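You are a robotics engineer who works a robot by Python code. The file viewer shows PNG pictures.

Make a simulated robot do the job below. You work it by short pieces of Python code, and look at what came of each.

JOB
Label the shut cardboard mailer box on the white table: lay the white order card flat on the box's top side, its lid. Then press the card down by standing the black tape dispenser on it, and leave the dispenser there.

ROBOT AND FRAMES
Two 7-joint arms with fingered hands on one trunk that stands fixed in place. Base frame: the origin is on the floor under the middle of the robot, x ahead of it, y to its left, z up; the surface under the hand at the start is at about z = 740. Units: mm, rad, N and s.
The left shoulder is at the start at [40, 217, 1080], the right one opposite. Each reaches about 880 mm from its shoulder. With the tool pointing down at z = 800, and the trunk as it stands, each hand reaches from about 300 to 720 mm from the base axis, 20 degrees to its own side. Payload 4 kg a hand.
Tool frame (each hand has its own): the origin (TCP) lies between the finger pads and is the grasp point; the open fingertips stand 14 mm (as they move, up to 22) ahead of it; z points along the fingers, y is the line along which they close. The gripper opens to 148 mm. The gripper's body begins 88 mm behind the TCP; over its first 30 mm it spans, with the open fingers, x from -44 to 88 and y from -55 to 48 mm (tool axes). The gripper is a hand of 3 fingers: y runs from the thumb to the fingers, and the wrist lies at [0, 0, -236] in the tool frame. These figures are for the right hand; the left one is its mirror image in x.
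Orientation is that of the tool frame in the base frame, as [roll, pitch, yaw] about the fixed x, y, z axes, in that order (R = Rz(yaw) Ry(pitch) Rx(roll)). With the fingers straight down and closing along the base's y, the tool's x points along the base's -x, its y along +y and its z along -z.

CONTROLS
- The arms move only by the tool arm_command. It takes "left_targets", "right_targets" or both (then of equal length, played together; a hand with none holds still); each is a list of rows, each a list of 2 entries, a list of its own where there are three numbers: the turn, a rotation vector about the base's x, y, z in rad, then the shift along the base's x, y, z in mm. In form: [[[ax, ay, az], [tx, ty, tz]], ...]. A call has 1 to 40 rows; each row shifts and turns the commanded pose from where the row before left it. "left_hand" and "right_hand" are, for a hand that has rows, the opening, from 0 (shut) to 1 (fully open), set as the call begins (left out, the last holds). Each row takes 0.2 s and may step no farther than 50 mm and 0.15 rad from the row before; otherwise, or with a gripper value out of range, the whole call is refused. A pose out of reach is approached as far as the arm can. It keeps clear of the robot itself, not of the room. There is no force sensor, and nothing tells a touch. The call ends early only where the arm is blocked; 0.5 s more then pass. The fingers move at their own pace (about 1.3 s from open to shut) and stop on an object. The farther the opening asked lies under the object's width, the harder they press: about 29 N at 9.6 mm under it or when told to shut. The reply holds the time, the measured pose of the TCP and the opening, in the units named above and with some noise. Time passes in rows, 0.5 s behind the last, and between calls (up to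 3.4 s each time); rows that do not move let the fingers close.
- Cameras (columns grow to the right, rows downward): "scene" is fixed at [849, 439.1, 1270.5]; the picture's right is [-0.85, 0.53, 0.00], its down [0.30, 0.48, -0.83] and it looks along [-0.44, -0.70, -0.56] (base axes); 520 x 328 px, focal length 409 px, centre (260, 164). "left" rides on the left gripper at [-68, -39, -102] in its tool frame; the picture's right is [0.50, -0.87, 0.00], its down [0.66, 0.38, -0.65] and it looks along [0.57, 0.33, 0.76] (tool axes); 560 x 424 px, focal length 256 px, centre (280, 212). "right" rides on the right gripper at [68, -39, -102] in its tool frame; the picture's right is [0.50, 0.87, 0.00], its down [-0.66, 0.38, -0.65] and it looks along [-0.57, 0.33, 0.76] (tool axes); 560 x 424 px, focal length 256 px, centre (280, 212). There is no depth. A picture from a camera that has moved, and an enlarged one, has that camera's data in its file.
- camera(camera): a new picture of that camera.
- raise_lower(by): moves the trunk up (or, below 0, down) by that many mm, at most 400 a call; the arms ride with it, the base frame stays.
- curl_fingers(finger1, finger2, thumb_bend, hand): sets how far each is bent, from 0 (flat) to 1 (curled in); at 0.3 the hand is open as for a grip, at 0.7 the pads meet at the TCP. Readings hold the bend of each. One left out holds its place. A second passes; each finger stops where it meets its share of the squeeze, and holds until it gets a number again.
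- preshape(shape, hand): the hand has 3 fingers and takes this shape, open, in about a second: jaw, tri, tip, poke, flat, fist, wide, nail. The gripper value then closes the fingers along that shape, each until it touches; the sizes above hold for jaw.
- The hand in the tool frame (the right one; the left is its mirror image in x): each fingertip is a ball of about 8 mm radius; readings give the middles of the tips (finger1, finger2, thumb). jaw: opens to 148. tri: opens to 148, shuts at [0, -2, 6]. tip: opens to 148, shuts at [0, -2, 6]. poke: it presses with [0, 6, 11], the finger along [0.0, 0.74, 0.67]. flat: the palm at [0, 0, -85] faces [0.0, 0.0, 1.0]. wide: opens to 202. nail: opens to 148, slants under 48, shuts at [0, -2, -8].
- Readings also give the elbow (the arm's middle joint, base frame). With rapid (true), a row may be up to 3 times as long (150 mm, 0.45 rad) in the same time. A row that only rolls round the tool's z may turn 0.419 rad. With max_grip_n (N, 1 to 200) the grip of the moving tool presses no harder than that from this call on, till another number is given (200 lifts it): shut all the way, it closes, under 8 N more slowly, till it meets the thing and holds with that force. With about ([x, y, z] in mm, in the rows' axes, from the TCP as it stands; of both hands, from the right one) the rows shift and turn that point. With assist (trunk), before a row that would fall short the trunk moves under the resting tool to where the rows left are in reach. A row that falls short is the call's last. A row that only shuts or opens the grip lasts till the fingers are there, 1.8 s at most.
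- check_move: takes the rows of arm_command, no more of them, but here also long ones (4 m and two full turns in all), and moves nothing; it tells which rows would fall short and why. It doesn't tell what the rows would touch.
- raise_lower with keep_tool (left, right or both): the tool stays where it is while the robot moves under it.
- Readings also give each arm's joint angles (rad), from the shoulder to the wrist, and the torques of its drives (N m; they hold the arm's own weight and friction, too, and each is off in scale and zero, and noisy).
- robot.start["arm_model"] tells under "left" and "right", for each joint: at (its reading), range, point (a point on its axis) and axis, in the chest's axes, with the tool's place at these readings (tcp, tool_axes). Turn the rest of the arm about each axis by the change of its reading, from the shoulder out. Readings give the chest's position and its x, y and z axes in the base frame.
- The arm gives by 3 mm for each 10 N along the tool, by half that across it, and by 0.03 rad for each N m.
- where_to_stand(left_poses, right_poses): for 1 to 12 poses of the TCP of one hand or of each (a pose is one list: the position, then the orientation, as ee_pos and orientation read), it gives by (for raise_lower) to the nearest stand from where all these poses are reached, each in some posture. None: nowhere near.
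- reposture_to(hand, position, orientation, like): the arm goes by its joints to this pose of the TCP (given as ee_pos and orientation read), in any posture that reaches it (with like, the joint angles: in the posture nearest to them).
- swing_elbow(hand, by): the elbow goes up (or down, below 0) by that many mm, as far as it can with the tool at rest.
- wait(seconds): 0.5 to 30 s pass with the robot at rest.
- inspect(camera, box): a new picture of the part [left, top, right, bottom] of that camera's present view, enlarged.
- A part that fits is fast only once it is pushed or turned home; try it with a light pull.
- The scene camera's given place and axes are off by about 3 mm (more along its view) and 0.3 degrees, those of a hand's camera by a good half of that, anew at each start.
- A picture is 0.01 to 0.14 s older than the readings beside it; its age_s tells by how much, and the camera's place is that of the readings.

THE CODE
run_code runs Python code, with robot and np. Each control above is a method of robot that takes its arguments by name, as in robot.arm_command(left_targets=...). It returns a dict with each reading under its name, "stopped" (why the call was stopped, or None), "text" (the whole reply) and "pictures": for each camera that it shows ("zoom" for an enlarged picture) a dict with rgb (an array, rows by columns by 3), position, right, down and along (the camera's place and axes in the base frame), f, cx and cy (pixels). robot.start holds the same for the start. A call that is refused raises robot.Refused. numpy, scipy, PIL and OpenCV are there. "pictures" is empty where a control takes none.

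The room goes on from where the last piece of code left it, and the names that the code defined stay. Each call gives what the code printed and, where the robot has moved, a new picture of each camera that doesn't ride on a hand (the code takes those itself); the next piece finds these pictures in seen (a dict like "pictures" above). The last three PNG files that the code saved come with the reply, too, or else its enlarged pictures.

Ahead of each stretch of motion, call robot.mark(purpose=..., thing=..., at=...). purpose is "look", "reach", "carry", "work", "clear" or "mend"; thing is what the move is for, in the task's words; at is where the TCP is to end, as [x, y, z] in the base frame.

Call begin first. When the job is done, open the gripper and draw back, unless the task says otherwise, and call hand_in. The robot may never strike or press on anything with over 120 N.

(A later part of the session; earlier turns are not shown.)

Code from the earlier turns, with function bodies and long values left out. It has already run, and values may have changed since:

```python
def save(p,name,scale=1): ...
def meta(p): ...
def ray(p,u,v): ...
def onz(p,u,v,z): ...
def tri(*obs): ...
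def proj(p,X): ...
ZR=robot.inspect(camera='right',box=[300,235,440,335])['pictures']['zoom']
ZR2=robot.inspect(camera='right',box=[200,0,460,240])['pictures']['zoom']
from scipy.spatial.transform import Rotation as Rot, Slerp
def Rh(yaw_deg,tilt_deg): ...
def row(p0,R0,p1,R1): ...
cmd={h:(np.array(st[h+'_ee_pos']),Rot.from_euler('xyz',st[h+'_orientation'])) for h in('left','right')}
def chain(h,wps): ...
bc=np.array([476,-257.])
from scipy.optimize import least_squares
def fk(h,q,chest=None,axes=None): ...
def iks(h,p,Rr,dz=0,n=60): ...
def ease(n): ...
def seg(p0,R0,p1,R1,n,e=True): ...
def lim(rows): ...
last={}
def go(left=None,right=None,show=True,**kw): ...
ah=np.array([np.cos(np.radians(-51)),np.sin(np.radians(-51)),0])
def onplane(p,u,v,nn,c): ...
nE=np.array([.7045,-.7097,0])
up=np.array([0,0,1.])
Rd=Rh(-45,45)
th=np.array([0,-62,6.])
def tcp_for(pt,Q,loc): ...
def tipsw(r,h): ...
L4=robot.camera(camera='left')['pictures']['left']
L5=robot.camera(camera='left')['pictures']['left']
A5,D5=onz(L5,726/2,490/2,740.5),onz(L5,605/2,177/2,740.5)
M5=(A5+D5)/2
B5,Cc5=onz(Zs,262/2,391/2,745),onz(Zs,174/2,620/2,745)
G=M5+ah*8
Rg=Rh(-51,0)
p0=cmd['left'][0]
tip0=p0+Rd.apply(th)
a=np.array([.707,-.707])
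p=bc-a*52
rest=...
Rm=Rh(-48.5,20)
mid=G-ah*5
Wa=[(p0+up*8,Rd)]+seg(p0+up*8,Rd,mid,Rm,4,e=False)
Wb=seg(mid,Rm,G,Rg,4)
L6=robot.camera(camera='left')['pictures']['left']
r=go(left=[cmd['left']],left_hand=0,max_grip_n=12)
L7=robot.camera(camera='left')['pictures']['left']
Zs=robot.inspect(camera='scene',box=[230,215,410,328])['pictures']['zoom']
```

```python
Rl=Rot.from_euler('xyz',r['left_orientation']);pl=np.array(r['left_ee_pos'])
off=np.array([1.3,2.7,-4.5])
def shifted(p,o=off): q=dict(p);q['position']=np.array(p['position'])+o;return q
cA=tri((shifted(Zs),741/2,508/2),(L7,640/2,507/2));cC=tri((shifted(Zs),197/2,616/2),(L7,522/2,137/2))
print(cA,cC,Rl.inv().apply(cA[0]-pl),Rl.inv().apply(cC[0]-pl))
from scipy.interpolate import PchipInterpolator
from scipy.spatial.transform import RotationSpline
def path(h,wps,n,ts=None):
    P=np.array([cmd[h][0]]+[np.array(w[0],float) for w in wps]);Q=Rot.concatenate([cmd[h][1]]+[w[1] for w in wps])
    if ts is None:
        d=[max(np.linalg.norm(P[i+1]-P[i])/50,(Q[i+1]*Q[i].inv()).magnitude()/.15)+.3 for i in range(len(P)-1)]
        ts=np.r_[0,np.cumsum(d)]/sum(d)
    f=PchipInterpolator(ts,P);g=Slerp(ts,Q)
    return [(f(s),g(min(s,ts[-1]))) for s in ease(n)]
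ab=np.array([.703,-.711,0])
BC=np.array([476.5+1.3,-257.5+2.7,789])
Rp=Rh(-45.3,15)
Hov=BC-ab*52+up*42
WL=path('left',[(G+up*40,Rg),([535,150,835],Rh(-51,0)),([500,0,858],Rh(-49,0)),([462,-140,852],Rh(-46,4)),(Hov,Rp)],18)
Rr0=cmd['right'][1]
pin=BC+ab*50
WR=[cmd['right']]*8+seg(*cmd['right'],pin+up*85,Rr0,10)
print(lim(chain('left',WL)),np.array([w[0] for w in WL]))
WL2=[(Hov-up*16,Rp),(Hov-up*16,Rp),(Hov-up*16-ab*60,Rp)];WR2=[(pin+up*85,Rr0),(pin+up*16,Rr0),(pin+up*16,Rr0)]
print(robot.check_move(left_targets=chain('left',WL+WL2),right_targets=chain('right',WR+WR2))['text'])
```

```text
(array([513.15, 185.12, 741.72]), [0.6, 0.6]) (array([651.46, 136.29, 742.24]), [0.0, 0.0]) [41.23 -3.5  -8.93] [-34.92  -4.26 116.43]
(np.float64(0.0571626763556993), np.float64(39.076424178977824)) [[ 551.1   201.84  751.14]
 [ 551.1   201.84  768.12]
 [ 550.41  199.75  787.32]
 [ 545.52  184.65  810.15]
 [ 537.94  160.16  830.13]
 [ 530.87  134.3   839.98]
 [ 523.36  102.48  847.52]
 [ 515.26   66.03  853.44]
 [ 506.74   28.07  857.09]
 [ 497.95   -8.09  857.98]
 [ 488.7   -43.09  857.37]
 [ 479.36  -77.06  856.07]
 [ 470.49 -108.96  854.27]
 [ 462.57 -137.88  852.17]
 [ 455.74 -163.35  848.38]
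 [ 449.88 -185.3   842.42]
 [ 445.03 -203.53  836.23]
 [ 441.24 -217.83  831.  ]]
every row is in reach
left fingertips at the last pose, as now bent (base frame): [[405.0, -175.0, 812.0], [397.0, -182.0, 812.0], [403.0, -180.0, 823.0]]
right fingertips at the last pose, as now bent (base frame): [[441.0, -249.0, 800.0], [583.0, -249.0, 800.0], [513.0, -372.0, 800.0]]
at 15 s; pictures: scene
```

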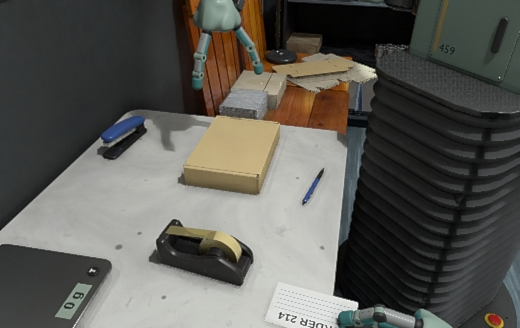

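```python
WR=seg(*cmd['right'],pin+up*85,Rr0,18)
robot.mark(purpose='carry',thing='white order card',at=[float(x) for x in Hov-up*16])
r=go(left=WL,right=WR,right_hand=0)
L8=robot.camera(camera='left')['pictures']['left'];save(L8,'l.png',2)
R8=robot.camera(camera='right')['pictures']['right'];save(R8,'r.png',2)
Zs=robot.inspect(camera='scene',box=[165,105,325,205])['pictures']['zoom'];save(Zs,'z1.png',2)
```

```text
left pos [439.4, -217.1, 833.6] err [-1.84  0.73  2.6 ] rot err deg [0.06 0.14 0.25] w 1.6 tips [[-5.1, 1.5, 5.9], [6.2, 3.5, 5.2], [-0.4, -9.2, 4.9]] q [0.658, 0.049, -1.321, 2.002, 0.133, -1.274, -1.925] elbow [268.5, 205.7, 796.6]
right pos [513.5, -290.0, 874.9] err [0.55 0.35 0.9 ] rot err deg [0. 0. 0.] w 15.4 tips [[14.1, 8.0, 6.2], [-14.4, 7.4, 6.6], [-0.5, -18.7, 5.5]] q [1.506, 0.852, -1.367, 1.696, 2.286, -2.143, 0.007] elbow [303.0, -471.3, 1070.3]
stopped None clock 19.8
at 20 s; pictures: scene, l.png, r.png, z1.png
```

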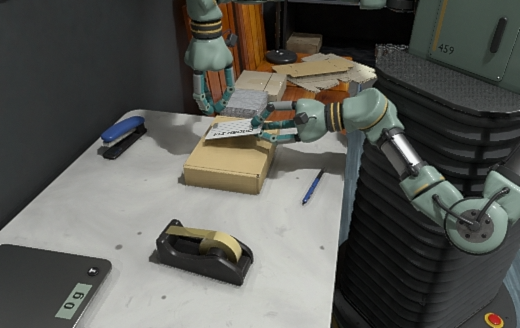

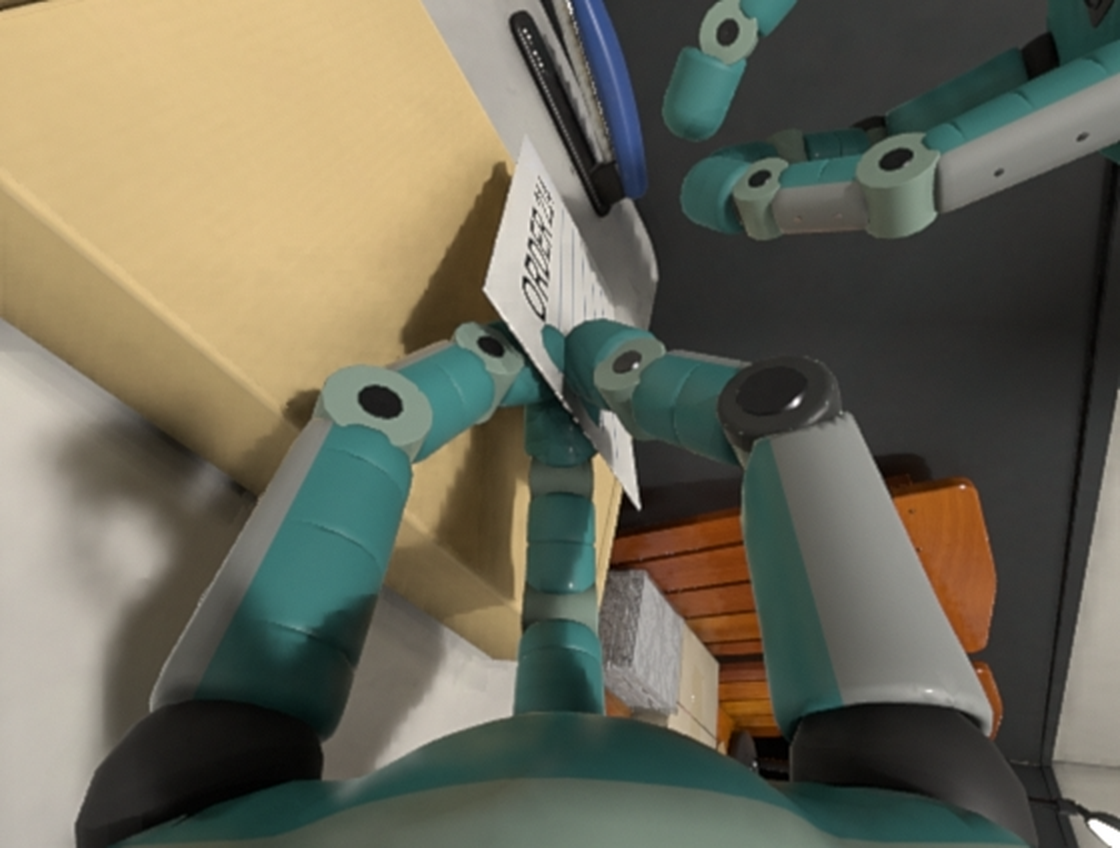

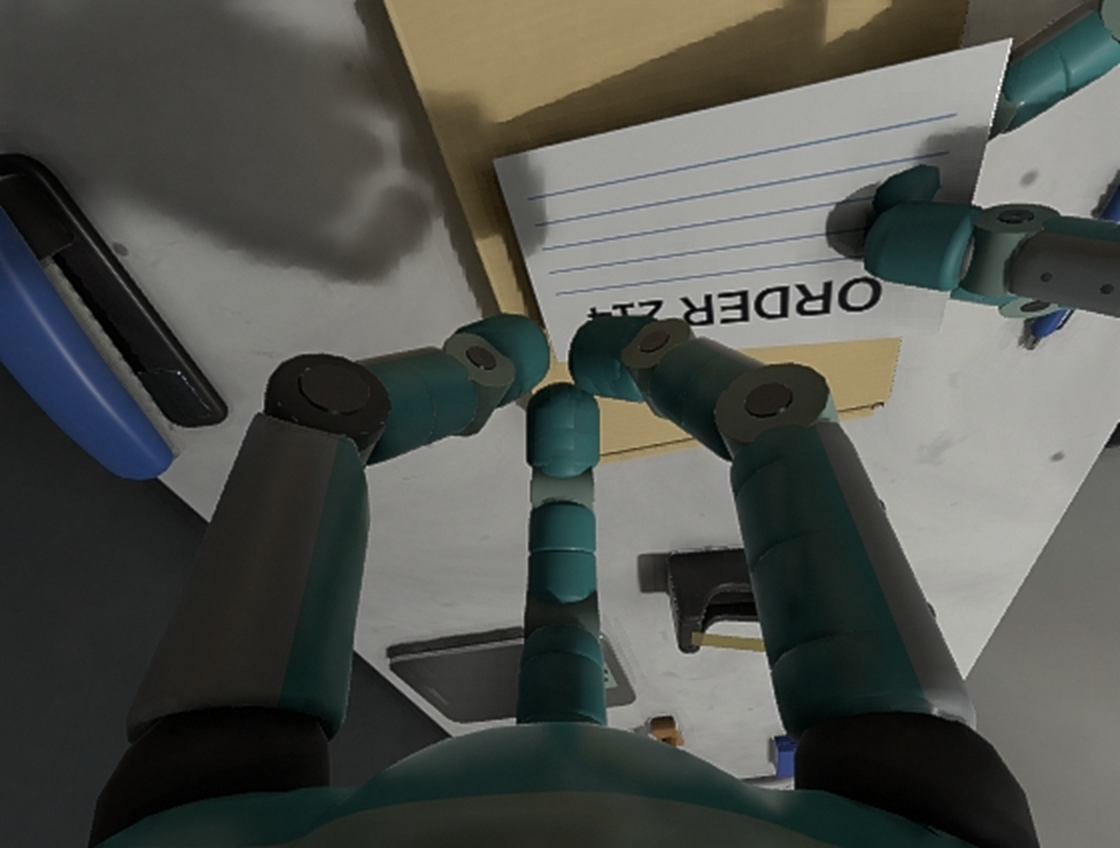

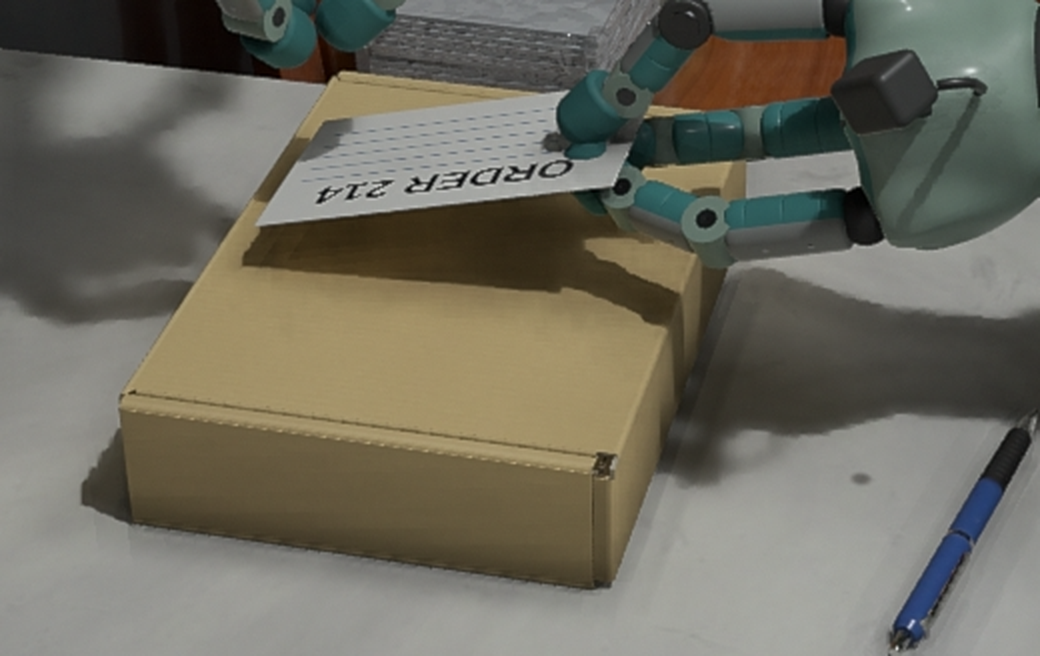

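```python
rr=robot.camera(camera='right');print(rr['text'])
Zc=shifted(Zs)
print('card far corner C',tri((Zc,257/2,226/2),(L8,526/2,137/2)))
print('card far corner B',tri((Zc,323/2,122/2),(R8,493/2,158/2)))
print('card near A',tri((L8,640/2,508/2),(R8,1012/2,38/2)))
print('card near D',tri((L8,484/2,289/2),(Zc,614/2,186/2)))
print('box corner near/+',tri((Zc,613/2,455/2),(R8,884/2,403/2)),tri((ZR2,838/2,703/2),(R8,884/2,403/2)))
ab0=BC@ab;al=np.array([.711,.703,0]);al0=BC@al
def bx(P): return np.array([P@ab-ab0,P@al-al0,P[2]])
for z in (787,789,791,793):
    print(z,'far edge L',bx(onz(L8,420/2,0,z)),bx(onz(L8,510/2,150/2,z)),'R',bx(onz(R8,384/2,0,z)),bx(onz(R8,490/2,295/2,z)),'near edge L',bx(onz(L8,0,178/2,z)),bx(onz(L8,280/2,415/2,z)),'R',bx(onz(R8,901/2,340/2,z)),bx(onz(R8,968/2,5/2,z)))
print('scene corners',[bx(onz(Zc,u/2,v/2,789)) for u,v in [(120,398),(615,458),(339,72)]])
print('bottom',bx(onz(Zc,133/2,523/2,740)),bx(onz(Zc,610/2,586/2,740)), bx(onz(L8,0,318/2,740)),bx(onz(L8,250/2,495/2,740)))
```

```text
taken
card far corner C (array([ 544.29, -272.66,  808.53]), [1.0, 1.0])
card far corner B (array([ 492.44, -326.34,  809.48]), [0.1, 0.1])
card near A (array([ 405.48, -238.44,  838.14]), [0.1, 0.1])
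card near D (array([ 458.16, -184.39,  840.74]), [0.9, 0.9])
box corner near/+ (array([ 499.82, -120.99,  790.16]), [1.0, 1.0]) (array([ 502.03, -114.68,  783.24]), [0.7, 0.7])
787 far edge L [ 81.78  88.7  787.  ] [ 84.35  30.04 787.  ] R [ 81.59 -82.64 787.  ] [ 83.21  12.57 787.  ] near edge L [-81.   91.1 787. ] [-81.65  34.77 787.  ] R [-82.33  77.34 787.  ] [-81.81 -39.15 787.  ]
789 far edge L [ 77.7  88.3 789. ] [ 80.23  30.71 789.  ] R [ 81.07 -82.55 789.  ] [ 82.67  11.66 789.  ] near edge L [-82.12  90.66 789.  ] [-82.76  35.35 789.  ] R [-81.15  75.76 789.  ] [-80.64 -39.52 789.  ]
791 far edge L [ 73.62  87.9  791.  ] [ 76.1   31.38 791.  ] R [ 80.54 -82.47 791.  ] [ 82.13  10.76 791.  ] near edge L [-83.24  90.21 791.  ] [-83.87  35.93 791.  ] R [-79.96  74.17 791.  ] [-79.46 -39.89 791.  ]
793 far edge L [ 69.54  87.5  793.  ] [ 71.98  32.04 793.  ] R [ 80.02 -82.38 793.  ] [ 81.59   9.85 793.  ] near edge L [-84.36  89.77 793.  ] [-84.98  36.51 793.  ] R [-78.78  72.59 793.  ] [-78.28 -40.26 793.  ]
scene corners [array([ 79.18, 113.06, 789.  ]), array([-81.12, 108.92, 789.  ]), array([  81.27, -115.35,  789.  ])]
bottom [ 79.72 114.07 740.  ] [-79.86 110.58 740.  ] [-80.53  79.84 740.  ] [-81.26  13.52 740.  ]
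at 20 s; pictures: none, as the robot has not moved
```

```python
Lay=cmd['left'][0]+ab*4+al*1-up*20
pin=BC+ab*55-al*1.5
robot.mark(purpose='carry',thing='white order card',at=[float(x) for x in Lay])
r=go(left=seg(*cmd['left'],Lay,Rp,5),right=seg(*cmd['right'],[pin[0],pin[1],818],Rr0,5))
print([bx(t) for t in tipsw(r,'right')],[bx(t) for t in tipsw(r,'left')],r['right_joint torques'])
L9=robot.camera(camera='left')['pictures']['left'];save(L9,'l.png',2)
R9=robot.camera(camera='right')['pictures']['right'];save(R9,'r.png',2)
Zs=robot.inspect(camera='scene',box=[185,105,305,180])['pictures']['zoom'];save(Zs,'z1.png',2)
```

```text
left pos [444.3, -219.1, 813.2] err [-0.47  0.87  2.2 ] rot err deg [0.06 0.14 0.25] w 1.6 tips [[-5.1, 1.5, 5.9], [6.2, 3.5, 5.2], [-0.4, -9.2, 4.9]] q [0.644, 0.059, -1.342, 1.95, 0.072, -1.199, -1.913] elbow [265.7, 208.4, 790.3]
right pos [515.3, -295.1, 819.1] err [-0.1  -0.14  1.1 ] rot err deg [-0.    0.11 -0.  ] w 0.0 tips [[5.0, 3.1, 6.3], [-5.4, 2.7, 6.7], [-0.4, -6.2, 5.7]] q [1.368, 0.853, -1.333, 1.681, 2.133, -2.049, -0.079] elbow [297.4, -474.6, 1032.1]
stopped None clock 21.7
[array([ 49.29,  -3.04, 812.81]), array([ 56.88,   4.07, 812.4 ]), array([ 59.7 ,  -5.74, 813.39])] [array([-43.66,   6.4 , 810.21]), array([-44.8 ,  -4.91, 808.47]), array([-41.8 ,   1.72, 820.8 ])] [13.04, 2.8, 5.79, 0.82, -0.12, 0.14, 0.08]
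at 22 s; pictures: scene, l.png, r.png, z1.png
```

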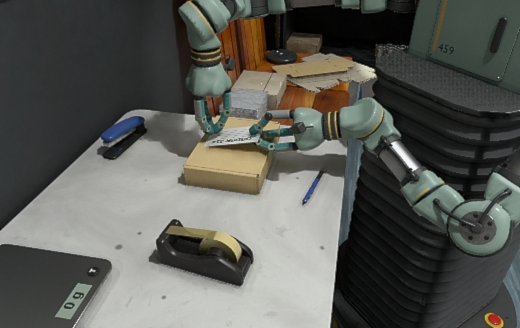

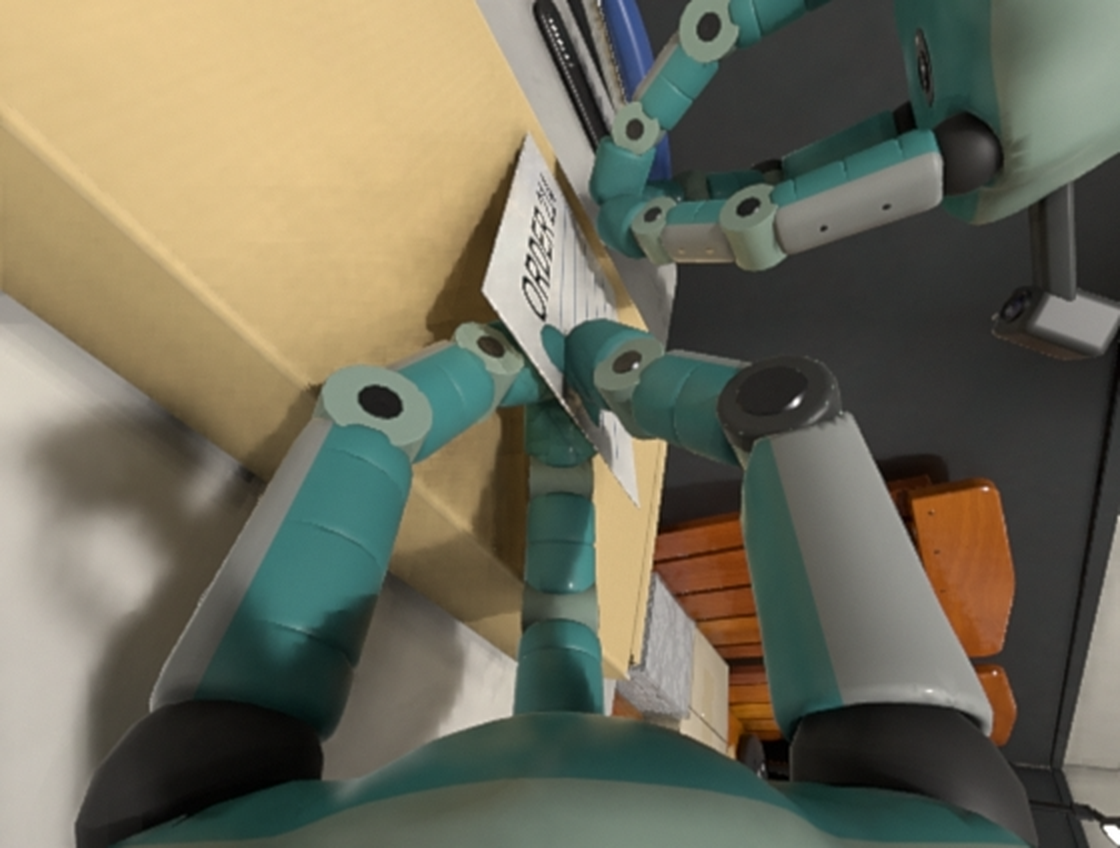

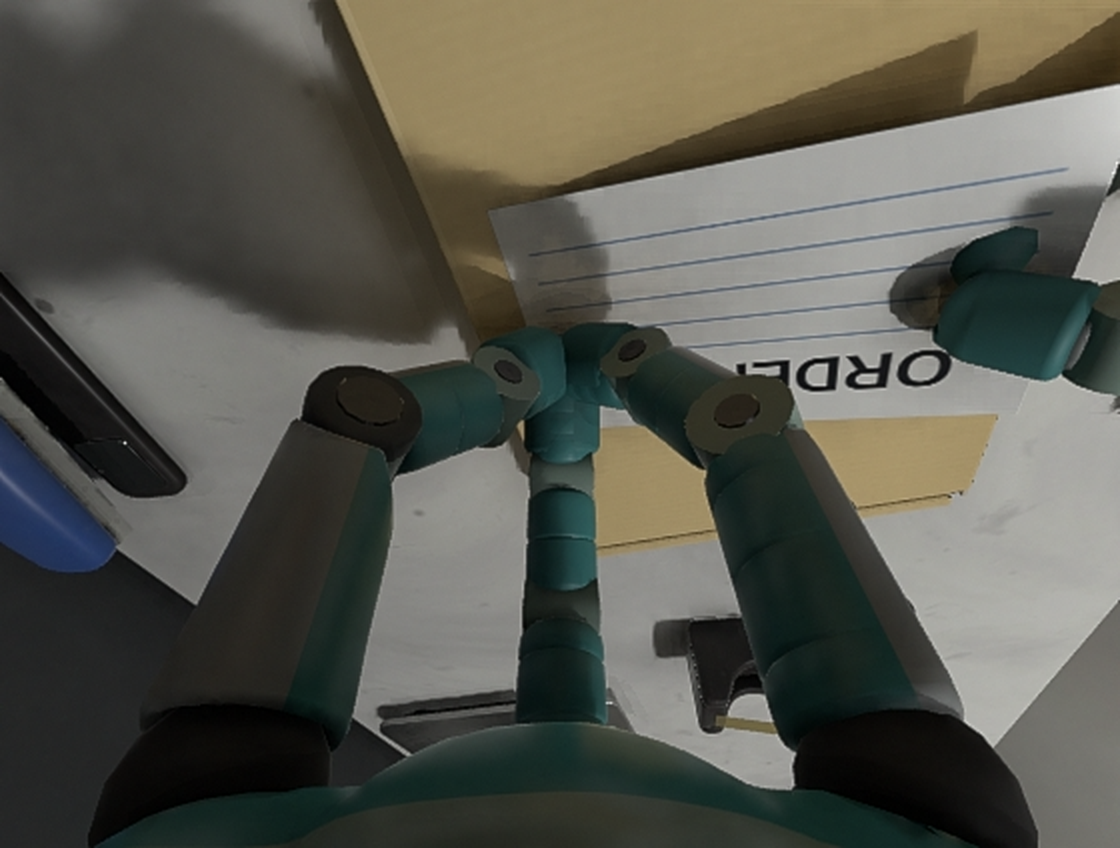

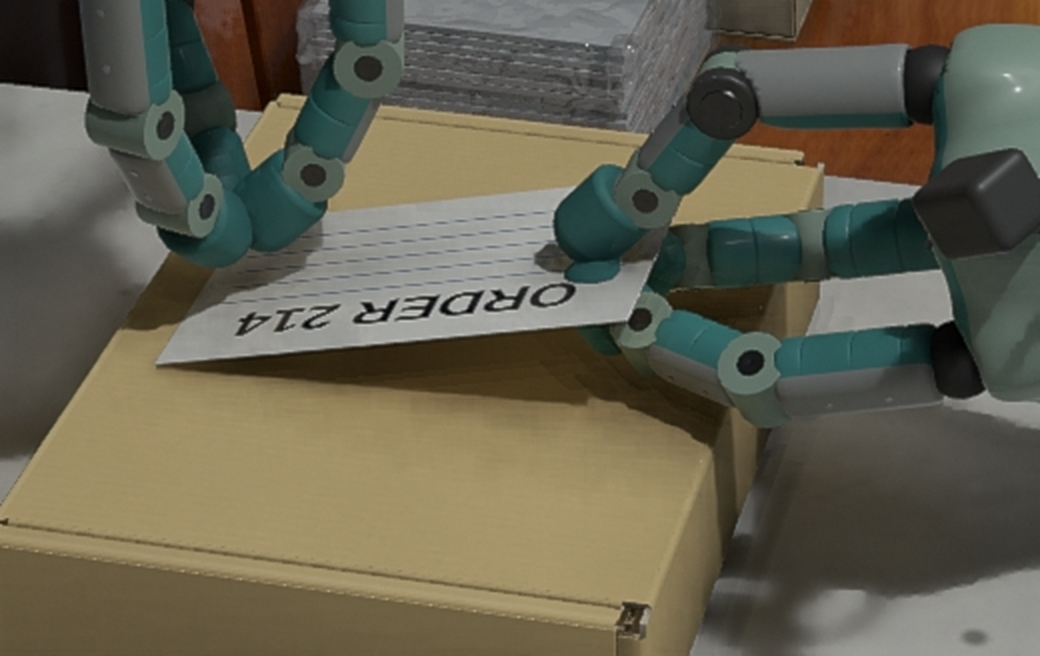

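```python
p0=cmd['right'][0]
robot.mark(purpose='work',thing='white order card',at=[float(x) for x in p0-up*15.5])
r=go(right=[(p0-up*8,Rr0),(p0-up*13,Rr0),(p0-up*15.5,Rr0)])
print([bx(t) for t in tipsw(r,'right')],r['right_joint torques'],r['left_ee_pos'],r['left_fingertips'])
L9=robot.camera(camera='left')['pictures']['left'];save(L9,'l.png',2)
Zs=robot.inspect(camera='scene',box=[185,105,305,180])['pictures']['zoom'];save(Zs,'z1.png',2)
```

```text
right pos [515.1, -293.6, 807.1] err [-0.3   1.36  4.6 ] rot err deg [ 0.11 -0.11  0.  ] w 0.0 tips [[5.0, 3.1, 6.3], [-5.4, 2.7, 6.7], [-0.4, -6.2, 5.7]] q [1.337, 0.85, -1.328, 1.681, 2.096, -2.023, -0.093] elbow [296.9, -468.8, 1029.1]
stopped None clock 22.6
[array([ 48.09,  -2.11, 800.8 ]), array([ 55.68,   5.01, 800.43]), array([ 58.5 ,  -4.8 , 801.38])] [10.54, 2.72, 3.89, 0.73, -0.09, 0.2, 0.04] [444.0, -219.0, 813.0] [[-5.1, 1.5, 5.9], [6.2, 3.5, 5.2], [-0.4, -9.2, 4.9]]
at 23 s; pictures: scene, l.png, z1.png
```

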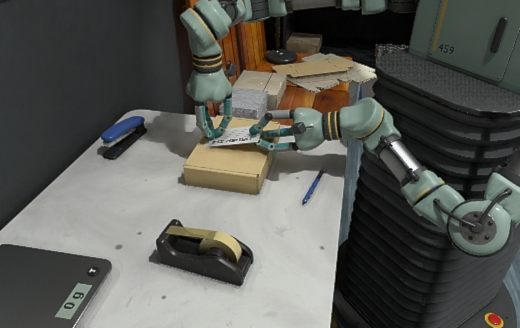

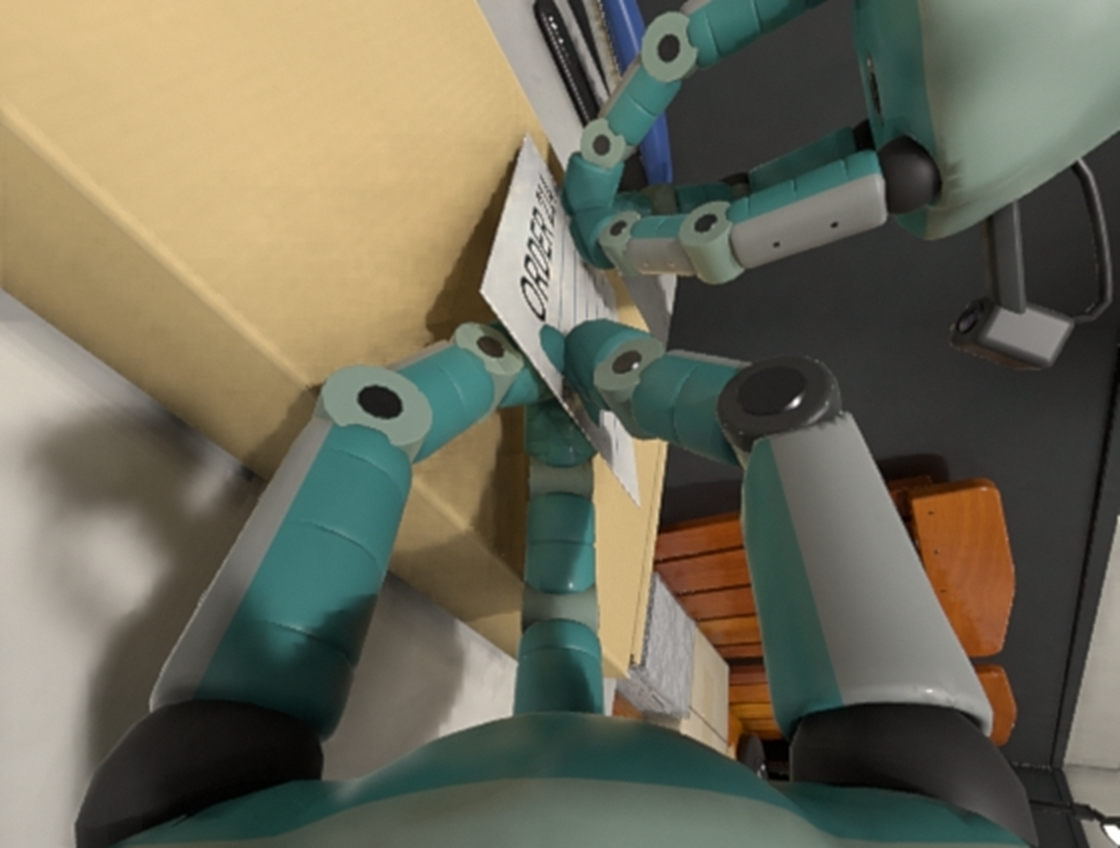

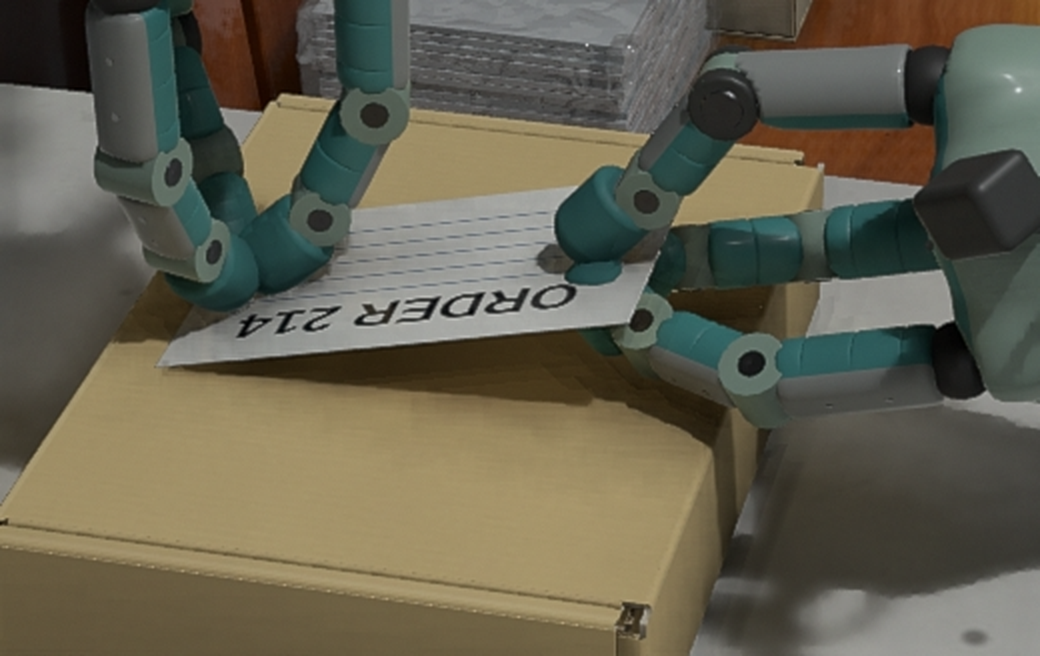

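```python
p0=cmd['left'][0]
robot.mark(purpose='clear',thing='white order card',at=[float(x) for x in p0-ab*48])
r=go(left=[(p0,Rp)]+seg(p0,Rp,p0-ab*48,Rp,6),left_hand=0.11)
print([bx(t) for t in tipsw(r,'right')],r['right_joint torques'])
L10=robot.camera(camera='left')['pictures']['left'];save(L10,'l.png',2)
Zs=robot.inspect(camera='scene',box=[185,105,305,180])['pictures']['zoom'];save(Zs,'z1.png',2)
```

```text
left pos [411.8, -186.4, 812.2] err [ 0.78 -0.56  1.2 ] rot err deg [0.06 0.14 0.25] w 15.0 tips [[-13.7, 8.0, 5.7], [13.5, 8.3, 5.9], [0.0, -16.0, 5.9]] q [0.579, 0.141, -1.358, 2.108, 0.058, -1.278, -1.909] elbow [242.3, 237.0, 776.5]
stopped None clock 25.3
[array([ 48.43,  -2.76, 797.22]), array([ 56.02,   4.36, 796.8 ]), array([ 58.84,  -5.45, 797.78])] [13.11, 3.39, 5.71, 0.73, -0.07, -0.03, 0.07]
at 25 s; pictures: scene, l.png, z1.png
```

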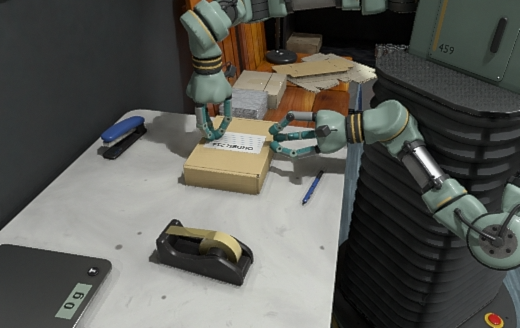

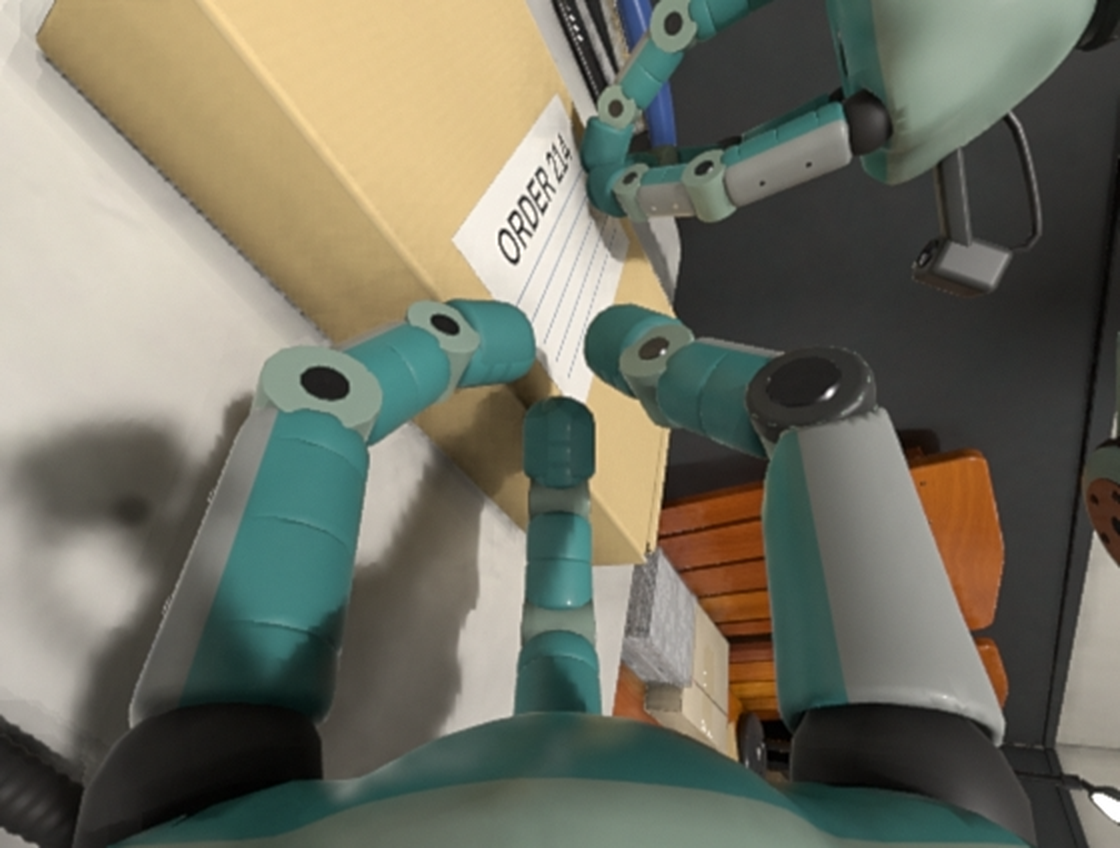

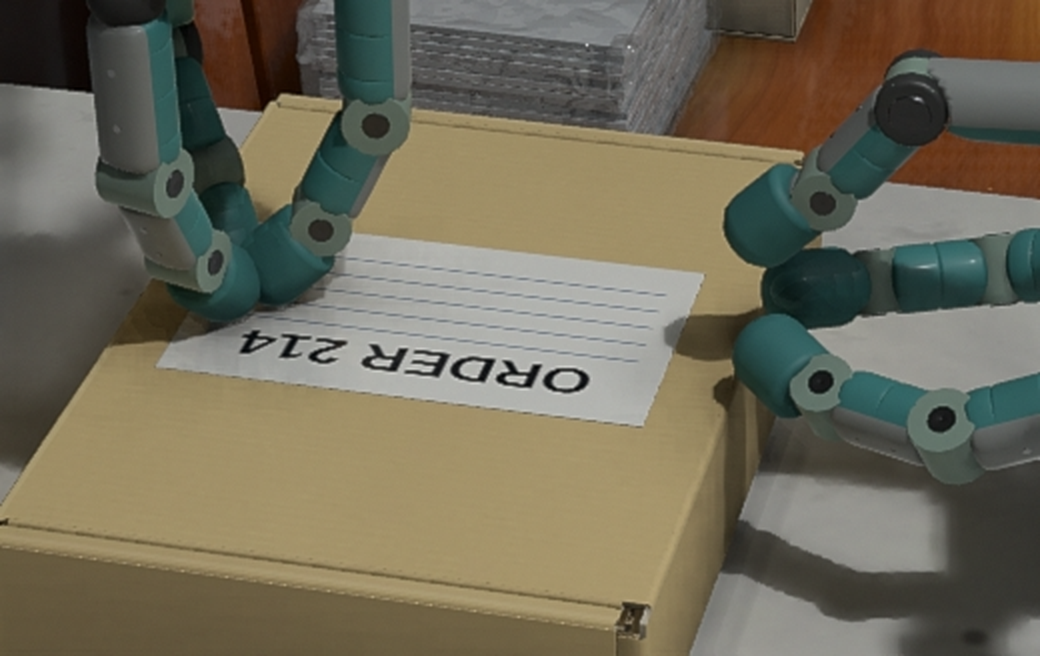

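```python
Zc=shifted(Zs)
cc=[bx(onz(Zc,u/2,v/2,788.7)) for u,v in [(156,366),(642,427),(704,273)]];print('card on lid',cc,(cc[0]+cc[2])/2)
Zd=robot.inspect(camera='scene',box=[145,212,260,290])['pictures']['zoom'];save(Zd,'z1.png',2)
for h in('left','right'):
  for lean_dir in ((-51,-20) if h=='left' else (39,18)):
    for t in (0,5,8,11,14):
      for flip in (0,1):
        y=np.array([np.cos(np.radians(38.5)),np.sin(np.radians(38.5)),0])*(1-2*flip);z=-up
        Q=Rot.from_matrix(np.c_[np.cross(y,z),y,z])
        d=np.array([np.cos(np.radians(lean_dir)),np.sin(np.radians(lean_dir)),0])
        Q=Rot.from_rotvec(np.cross(z,d)*np.radians(t))*Q
        p=np.array([672,-11,765.])
        t_=robot.check_move(**{h+'_targets':chain(h,[(cmd[h][0]+up*80,cmd[h][1]),(p+up*90,Q),(p,Q)])})['text'].split('\n')[0]
        print(h,lean_dir,t,flip,t_[:170])
```

```text
card on lid [array([ 65.31,  33.36, 788.7 ]), array([-62.09,  33.01, 788.7 ]), array([-60.72, -44.46, 788.7 ])] [  2.3   -5.55 788.7 ]
left -51 0 0 left hand would fall short: row 2, 3 (row 2: the arm is stretched; short by 25.0 mm and 0.14 rad; no clear posture reaches the last pose from here; it does with the tool 
left -51 0 1 left hand would fall short: row 2, 3 (row 2: the arm is stretched; short by 14.0 mm and 0.087 rad; no clear posture reaches the last pose from here; it does with the tool
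left -51 5 0 left hand would fall short: row 2, 3 (row 2: the arm is stretched; short by 7.0 mm and 0.035 rad; no clear posture reaches the last pose from here; it does with the tool 
left -51 5 1 left hand would fall short: row 2, 3 (row 2: the arm is stretched; short by 4.0 mm and 0.017 rad; no clear posture reaches the last pose from here; it does with the tool 
left -51 8 0 every row is in reach
left -51 8 1 every row is in reach
left -51 11 0 every row is in reach
left -51 11 1 every row is in reach
left -51 14 0 every row is in reach
left -51 14 1 every row is in reach
left -20 0 0 left hand would fall short: row 2, 3 (row 2: the arm is stretched; short by 25.0 mm and 0.14 rad; no clear posture reaches the last pose from here; it does with the tool 
left -20 0 1 left hand would fall short: row 2, 3 (row 2: the arm is stretched; short by 14.0 mm and 0.087 rad; no clear posture reaches the last pose from here; it does with the tool
left -20 5 0 left hand would fall short: row 2, 3 (row 2: the arm is stretched; short by 4.0 mm and 0.017 rad; no clear posture reaches the last pose from here; it does with the tool 
left -20 5 1 left hand would fall short: row 2, 3 (row 2: the arm is stretched; short by 4.0 mm and 0.035 rad; no clear posture reaches the last pose from here; it does with the tool 
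left -20 8 0 every row is in reach
left -20 8 1 every row is in reach
left -20 11 0 every row is in reach
left -20 11 1 every row is in reach
left -20 14 0 every row is in reach
left -20 14 1 every row is in reach
right 39 0 0 right hand would fall short: row 2, 3 (row 2: the arm is stretched; short by 23.0 mm and 0.07 rad; no clear posture reaches the last pose from here; it does with the tool
right 39 0 1 right hand would fall short: row 2, 3 (row 2: the arm is stretched; short by 23.0 mm and 0.157 rad; no clear posture reaches the last pose from here; it does with the too
right 39 5 0 right hand would fall short: row 3 (row 3: the arm is stretched; short by 23.0 mm and 0.0 rad; the last pose is in reach with the trunk moved by -50.0 mm; with assist the
right 39 5 1 right hand would fall short: row 3 (row 3: the arm is stretched; short by 12.0 mm and 0.0 rad; the last pose is in reach with the trunk moved by -50.0 mm; with assist the
right 39 8 0 every row is in reach
right 39 8 1 every row is in reach
right 39 11 0 every row is in reach
right 39 11 1 every row is in reach
right 39 14 0 every row is in reach
right 39 14 1 every row is in reach
right 18 0 0 right hand would fall short: row 2, 3 (row 2: the arm is stretched; short by 23.0 mm and 0.07 rad; no clear posture reaches the last pose from here; it does with the tool
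right 18 0 1 right hand would fall short: row 2, 3 (row 2: the arm is stretched; short by 23.0 mm and 0.157 rad; no clear posture reaches the last pose from here; it does with the too
right 18 5 0 right hand would fall short: row 3 (row 3: the arm is stretched; short by 11.0 mm and 0.0 rad; the last pose is in reach with the trunk moved by -50.0 mm; with assist the
right 18 5 1 right hand would fall short: row 3 (row 3: the arm is stretched; short by 12.0 mm and 0.0 rad; another posture of the arm reaches the last pose; with assist the robot loo
right 18 8 0 every row is in reach
right 18 8 1 every row is in reach
right 18 11 0 every row is in reach
right 18 11 1 every row is in reach
right 18 14 0 every row is in reach
right 18 14 1 every row is in reach
at 25 s; pictures: scene, z1.png
```

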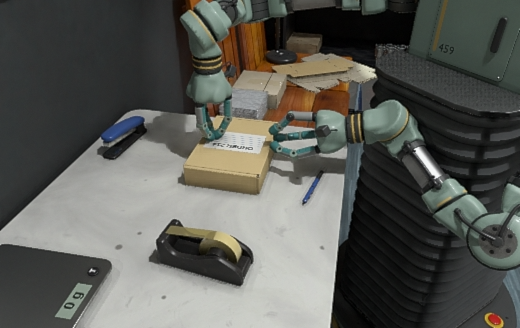

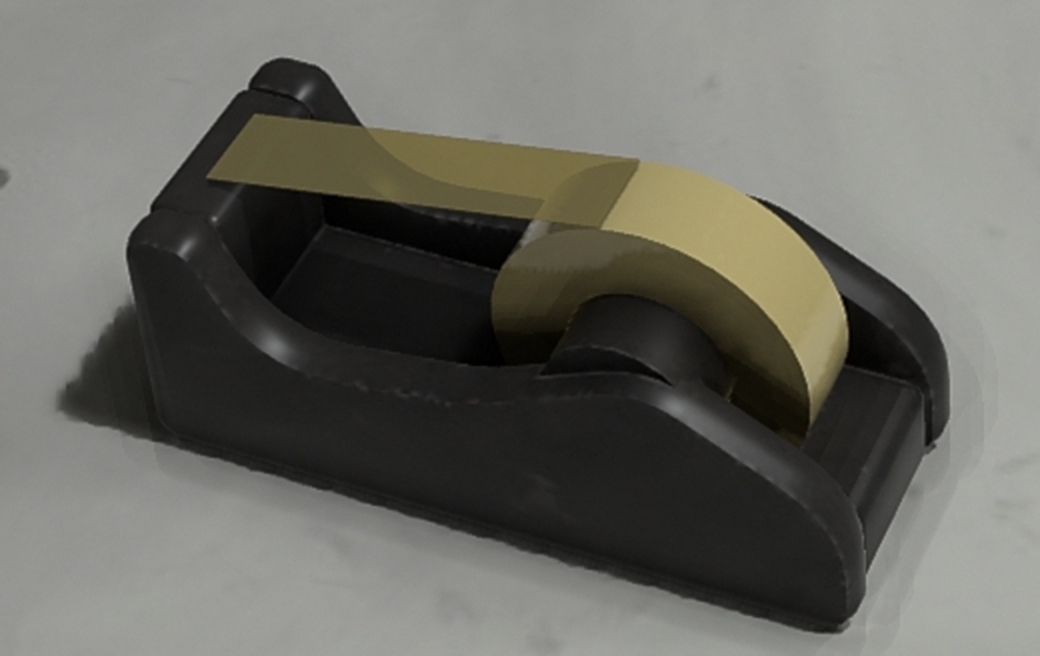

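```python
Zdc=shifted(Zd)
b1,b2,b3=onz(Zdc,168/2,440/2,740.5),onz(Zdc,845/2,630/2,740.5),onz(Zdc,935/2,447/2,740.5)
print(b1,b2,b3,np.degrees(np.arctan2(*(b1-b2)[1::-1])),np.linalg.norm(b1-b2),np.linalg.norm(b2-b3))
print('left cam roll end',onz(L4,950/2,112/2,741),onz(L4,955/2,275/2,741),onz(L5,992/2,65/2,741),onz(L5,992/2,222/2,741))
print('right cam',onz(ZR,240/2,243/2,740),onz(ZR,880/2,192/2,740))
ad=np.array([np.cos(np.radians(-51.3)),np.sin(np.radians(-51.3)),0]);wd=np.array([-ad[1],ad[0],0])
t1=tri((Zdc,207/2,179/2),(ZR,306/2,543/2));t2=tri((Zdc,255/2,114/2),(ZR,306/2,497/2));t3=tri((Zdc,602/2,229/2),(ZR,718/2,577/2));t4=tri((Zdc,638/2,159/2),(ZR,728/2,530/2))
for t in(t1,t2,t3,t4):print(t,t[0]@wd,t[0]@ad)
print('w',b1@wd,b2@wd,b3@wd,'a',b1@ad,b2@ad)
side=(b1@wd+b2@wd)/2
for uv in [(130,245),(175,262),(230,330),(300,372),(450,405),(560,398),(640,395),(740,462),(830,530),(848,600),(165,425)]:
    P=onplane(Zdc,uv[0]/2,uv[1]/2,wd,side);print(uv,round(P@ad,1),round(P[2]-740.5,1))
```

```text
[739.55 -48.45 740.5 ] [648.43  64.05 740.5 ] [610.76  34.55 740.5 ] -50.99668303615143 144.77394265675892 47.84334325433819
left cam roll end [649.92  63.53 741.  ] [606.07  26.94 741.  ] [649.35  63.9  741.  ] [606.31  25.73 741.  ]
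right cam [696.13 -83.9  740.  ] [608.13  31.13 740.  ]
(array([721.06, -56.28, 796.04]), [0.4, 0.4]) 527.5477095228385 494.76408630444774
(array([706.1 , -68.39, 796.19]), [0.2, 0.2]) 508.29564394237883 494.85756055882297
(array([668.3 ,  10.95, 811.01]), [0.6, 0.6]) 528.4047541124348 409.3071510854867
(array([653.84,  -1.68, 811.16]), [0.1, 0.1]) 509.2268519590559 410.11864581170033
w 546.8687305593187 546.1023183035497 498.2619093869778 a 500.2105591465892 355.43864514170804
(130, 245) 500.4 53.6
(175, 262) 490.8 52.2
(230, 330) 481.1 37.2
(300, 372) 466.8 30.7
(450, 405) 434.6 33.1
(560, 398) 410.9 43.4
(640, 395) 394.2 50.2
(740, 462) 374.9 39.4
(830, 530) 357.5 27.6
(848, 600) 354.4 9.4
(165, 425) 500.5 3.8
at 25 s; pictures: none, as the robot has not moved
```

```python
DC=427*ad+518.5*wd
def Rdisp(head,lean,flip):
    a=np.array([np.cos(np.radians(head)),np.sin(np.radians(head)),0]);w=np.array([-a[1],a[0],0])
    y=w*(1-2*flip);z=-up*np.cos(np.radians(lean))+a*np.sin(np.radians(lean))
    return Rot.from_matrix(np.c_[np.cross(y,z),y,z])
CC=BC+ab*1.5-al*5
def track(h,W):
    q=np.array(last[h+'_joint angles']);out=[]
    for p,Q in W:
        def f(x):
            P,M,_=fk(h,x);return np.r_[(P-p)/100,Rot.from_matrix(M@Q.as_matrix().T).as_rotvec(),0.01*(x-q)]
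        q=least_squares(f,q).x;out.append(q)
    return np.array(out)
for flip in(0,1):
    Q=Rdisp(-51.3,9,flip);Q2=Rdisp(-45.3,9,flip)
    g=tcp_for(DC+up*(740+17.5),Q,[0,-11.8,6]);g2=tcp_for([CC[0],CC[1],788.7+17.5],Q2,[0,-11.8,6])
    mid=Slerp([0,1],Rot.concatenate([Rp,Q]))
    wp=[(cmd['left'][0]+up*45-ab*5+al*10,mid(.08)),([540,-70,895],mid(.6)),(g+up*85-ad*8,Q)]
    W=path('left',wp,17)
    rest=[(g,Q),(g+up*80,Q),(g2+up*30,Q2),(g2,Q2),(g2+up*110,Q2)]
    WR=path('right',[(cmd['right'][0]+up*35,Rr0),([440,-440,930],Rr0)],10);WR+=[WR[-1]]*(len(W)+len(rest)-10)
    print(flip,g,g2,lim(chain('left',W)),robot.check_move(left_targets=chain('left',W+rest),right_targets=chain('right',WR))['text'].split('\n')[0])
    print(track('left',W+rest)[[0,4,8,12,16,17,20]])
```

```text
0 [680.25  -0.95 763.43] [ 483.03 -250.41  812.13] (np.float64(0.14606133300126306), np.float64(28.418637355390924)) left hand would fall short: row 18, 20, 21, 22 (row 18: the arm is stretched; short by 11.0 mm and 0.0 rad; no clear posture reaches the last pose from here; it does with the tool turned by [-0.367, -0.367, 0.0] rad about the base axes; with assist the robot looks for a place from which the rows are in reach)
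[[ 0.65  0.14 -1.34  2.14  0.19 -1.32 -1.95]
 [ 1.05  0.29 -1.35  2.19  0.8  -1.31 -2.21]
 [ 1.42  0.39 -1.4   1.81  1.62 -1.17 -3.17]
 [ 1.52  0.22 -1.41  1.21  2.04 -1.58 -3.89]
 [ 1.54 -0.1  -1.42  0.45  2.02 -1.76 -4.52]
 [ 1.42 -0.21 -1.46  0.19  1.93 -1.54 -4.76]
 [ 1.52 -1.02 -1.46 -0.49  1.95 -1.58 -4.51]]
1 [661.84 -15.7  763.43] [ 466.25 -267.01  812.13] (np.float64(0.13601380419817566), np.float64(28.49367583919516)) left hand would fall short: row 20, 21, 22 (row 20: joint 2 at its end (1 is at the shoulder); short by 23.0 mm and 0.0 rad; no clear posture reaches the last pose from here; it does with the tool turned by [-0.192, -0.192, 0.0] rad about the base axes; with assist the robot looks for a place from which the rows are in reach)
[[ 0.59  0.11 -1.31  2.14  0.16 -1.38 -1.9 ]
 [ 0.53 -0.12 -0.97  2.22  0.59 -2.01 -1.77]
 [ 0.61 -0.48 -0.39  1.96  0.86 -2.6  -1.62]
 [ 0.94 -0.54  0.04  1.42  0.8  -2.7  -1.39]
 [ 1.27 -0.35  0.06  0.67  0.77 -2.3  -1.34]
 [ 1.22 -0.32 -0.08  0.47  0.67 -1.92 -1.52]
 [ 0.91 -0.88 -0.14  0.86  0.45 -2.28 -0.86]]
at 25 s; pictures: scene
```

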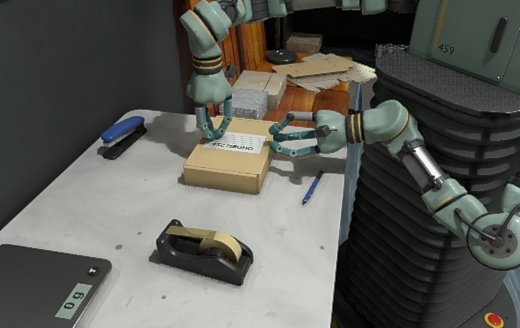

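```python
def Rd2(head,roll,pitch,flip):
    a=np.array([np.cos(np.radians(head)),np.sin(np.radians(head)),0]);w=np.array([-a[1],a[0],0])
    return Rot.from_rotvec(a*np.radians(roll))*Rdisp(head,pitch,flip)
print(Rd2(-51.3,10,0,0).apply([0,0,1]))
Lpark=[(cmd['left'][0]+up*30-ab*10+al*20,Rp),([420,20,900],Rh(-45,15))]
for flip in(0,1):
  for pitch in (0,4):
    for roll in (6,8,10,12,14):
        Q=Rd2(-51.3,roll,pitch,flip);Q2=Rd2(-45.3,roll,pitch,flip)
        g=tcp_for(DC+up*(740+18),Q,[0,-11.8,6]);g2=tcp_for([CC[0],CC[1],788.7+18],Q2,[0,-11.8,6])
        W=[(cmd['right'][0]+up*40,Rr0),(g+up*85,Q),(g,Q),(g+up*80,Q),(g2+up*30,Q2),(g2,Q2),(g2+up*110,Q2)]
        t=robot.check_move(right_targets=chain('right',W),left_targets=chain('left',Lpark+[Lpark[-1]]*5))['text'].split('\n')[0]
        print(flip,pitch,roll,g,t[:150])
```

```text
[ 0.14  0.11 -0.98]
0 0 6 [680.3   -2.11 765.2 ] left hand would fall short: row 2, 3, 4, 5, 6, 7 (row 2: joint 4 at its end (1 is at the shoulder); short by 53.0 mm and 0.0 rad; the last pose is in 
0 0 8 [680.1   -2.27 765.58] left hand would fall short: row 2, 3, 4, 5, 6, 7 (row 2: joint 4 at its end (1 is at the shoulder); short by 53.0 mm and 0.0 rad; the last pose is in 
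0 0 10 [679.89  -2.44 765.96] left hand would fall short: row 2, 3, 4, 5, 6, 7 (row 2: joint 4 at its end (1 is at the shoulder); short by 53.0 mm and 0.0 rad; the last pose is in 
0 0 12 [679.67  -2.62 766.32] left hand would fall short: row 2, 3, 4, 5, 6, 7 (row 2: joint 4 at its end (1 is at the shoulder); short by 53.0 mm and 0.0 rad; the last pose is in 
0 0 14 [679.43  -2.8  766.68] left hand would fall short: row 2, 3, 4, 5, 6, 7 (row 2: joint 4 at its end (1 is at the shoulder); short by 53.0 mm and 0.0 rad; the last pose is in 
0 4 6 [680.04  -1.78 765.19] left hand would fall short: row 2, 3, 4, 5, 6, 7 (row 2: joint 4 at its end (1 is at the shoulder); short by 53.0 mm and 0.0 rad; the last pose is in 
0 4 8 [679.84  -1.94 765.57] left hand would fall short: row 2, 3, 4, 5, 6, 7 (row 2: joint 4 at its end (1 is at the shoulder); short by 53.0 mm and 0.0 rad; the last pose is in 
0 4 10 [679.63  -2.11 765.94] left hand would fall short: row 2, 3, 4, 5, 6, 7 (row 2: joint 4 at its end (1 is at the shoulder); short by 53.0 mm and 0.0 rad; the last pose is in 
0 4 12 [679.41  -2.29 766.31] left hand would fall short: row 2, 3, 4, 5, 6, 7 (row 2: joint 4 at its end (1 is at the shoulder); short by 53.0 mm and 0.0 rad; the last pose is in 
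0 4 14 [679.18  -2.48 766.66] left hand would fall short: row 2, 3, 4, 5, 6, 7 (row 2: joint 4 at its end (1 is at the shoulder); short by 53.0 mm and 0.0 rad; the last pose is in 
1 0 6 [661.98 -16.79 762.73] left hand would fall short: row 2, 3, 4, 5, 6, 7 (row 2: joint 4 at its end (1 is at the shoulder); short by 53.0 mm and 0.0 rad; the last pose is in 
1 0 8 [661.86 -16.88 762.3 ] left hand would fall short: row 2, 3, 4, 5, 6, 7 (row 2: joint 4 at its end (1 is at the shoulder); short by 53.0 mm and 0.0 rad; the last pose is in 
1 0 10 [661.75 -16.97 761.86] left hand would fall short: row 2, 3, 4, 5, 6, 7 (row 2: joint 4 at its end (1 is at the shoulder); short by 53.0 mm and 0.0 rad; the last pose is in 
1 0 12 [661.65 -17.05 761.42] left hand would fall short: row 2, 3, 4, 5, 6, 7 (row 2: joint 4 at its end (1 is at the shoulder); short by 53.0 mm and 0.0 rad; the last pose is in 
1 0 14 [661.56 -17.12 760.97] left hand would fall short: row 2, 3, 4, 5, 6, 7 (row 2: joint 4 at its end (1 is at the shoulder); short by 55.0 mm and 0.0 rad; the last pose is in 
1 4 6 [661.72 -16.46 762.72] left hand would fall short: row 2, 3, 4, 5, 6, 7 (row 2: joint 4 at its end (1 is at the shoulder); short by 53.0 mm and 0.0 rad; the last pose is in 
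1 4 8 [661.6  -16.56 762.28] left hand would fall short: row 2, 3, 4, 5, 6, 7 (row 2: joint 4 at its end (1 is at the shoulder); short by 53.0 mm and 0.0 rad; the last pose is in 
1 4 10 [661.49 -16.64 761.85] left hand would fall short: row 2, 3, 4, 5, 6, 7 (row 2: joint 4 at its end (1 is at the shoulder); short by 53.0 mm and 0.0 rad; the last pose is in 
1 4 12 [661.39 -16.72 761.4 ] left hand would fall short: row 2, 3, 4, 5, 6, 7 (row 2: joint 4 at its end (1 is at the shoulder); short by 53.0 mm and 0.0 rad; the last pose is in 
1 4 14 [661.3  -16.79 760.95] left hand would fall short: row 2, 3, 4, 5, 6, 7 (row 2: joint 4 at its end (1 is at the shoulder); short by 53.0 mm and 0.0 rad; the last pose is in
at 25 s; pictures: scene
```

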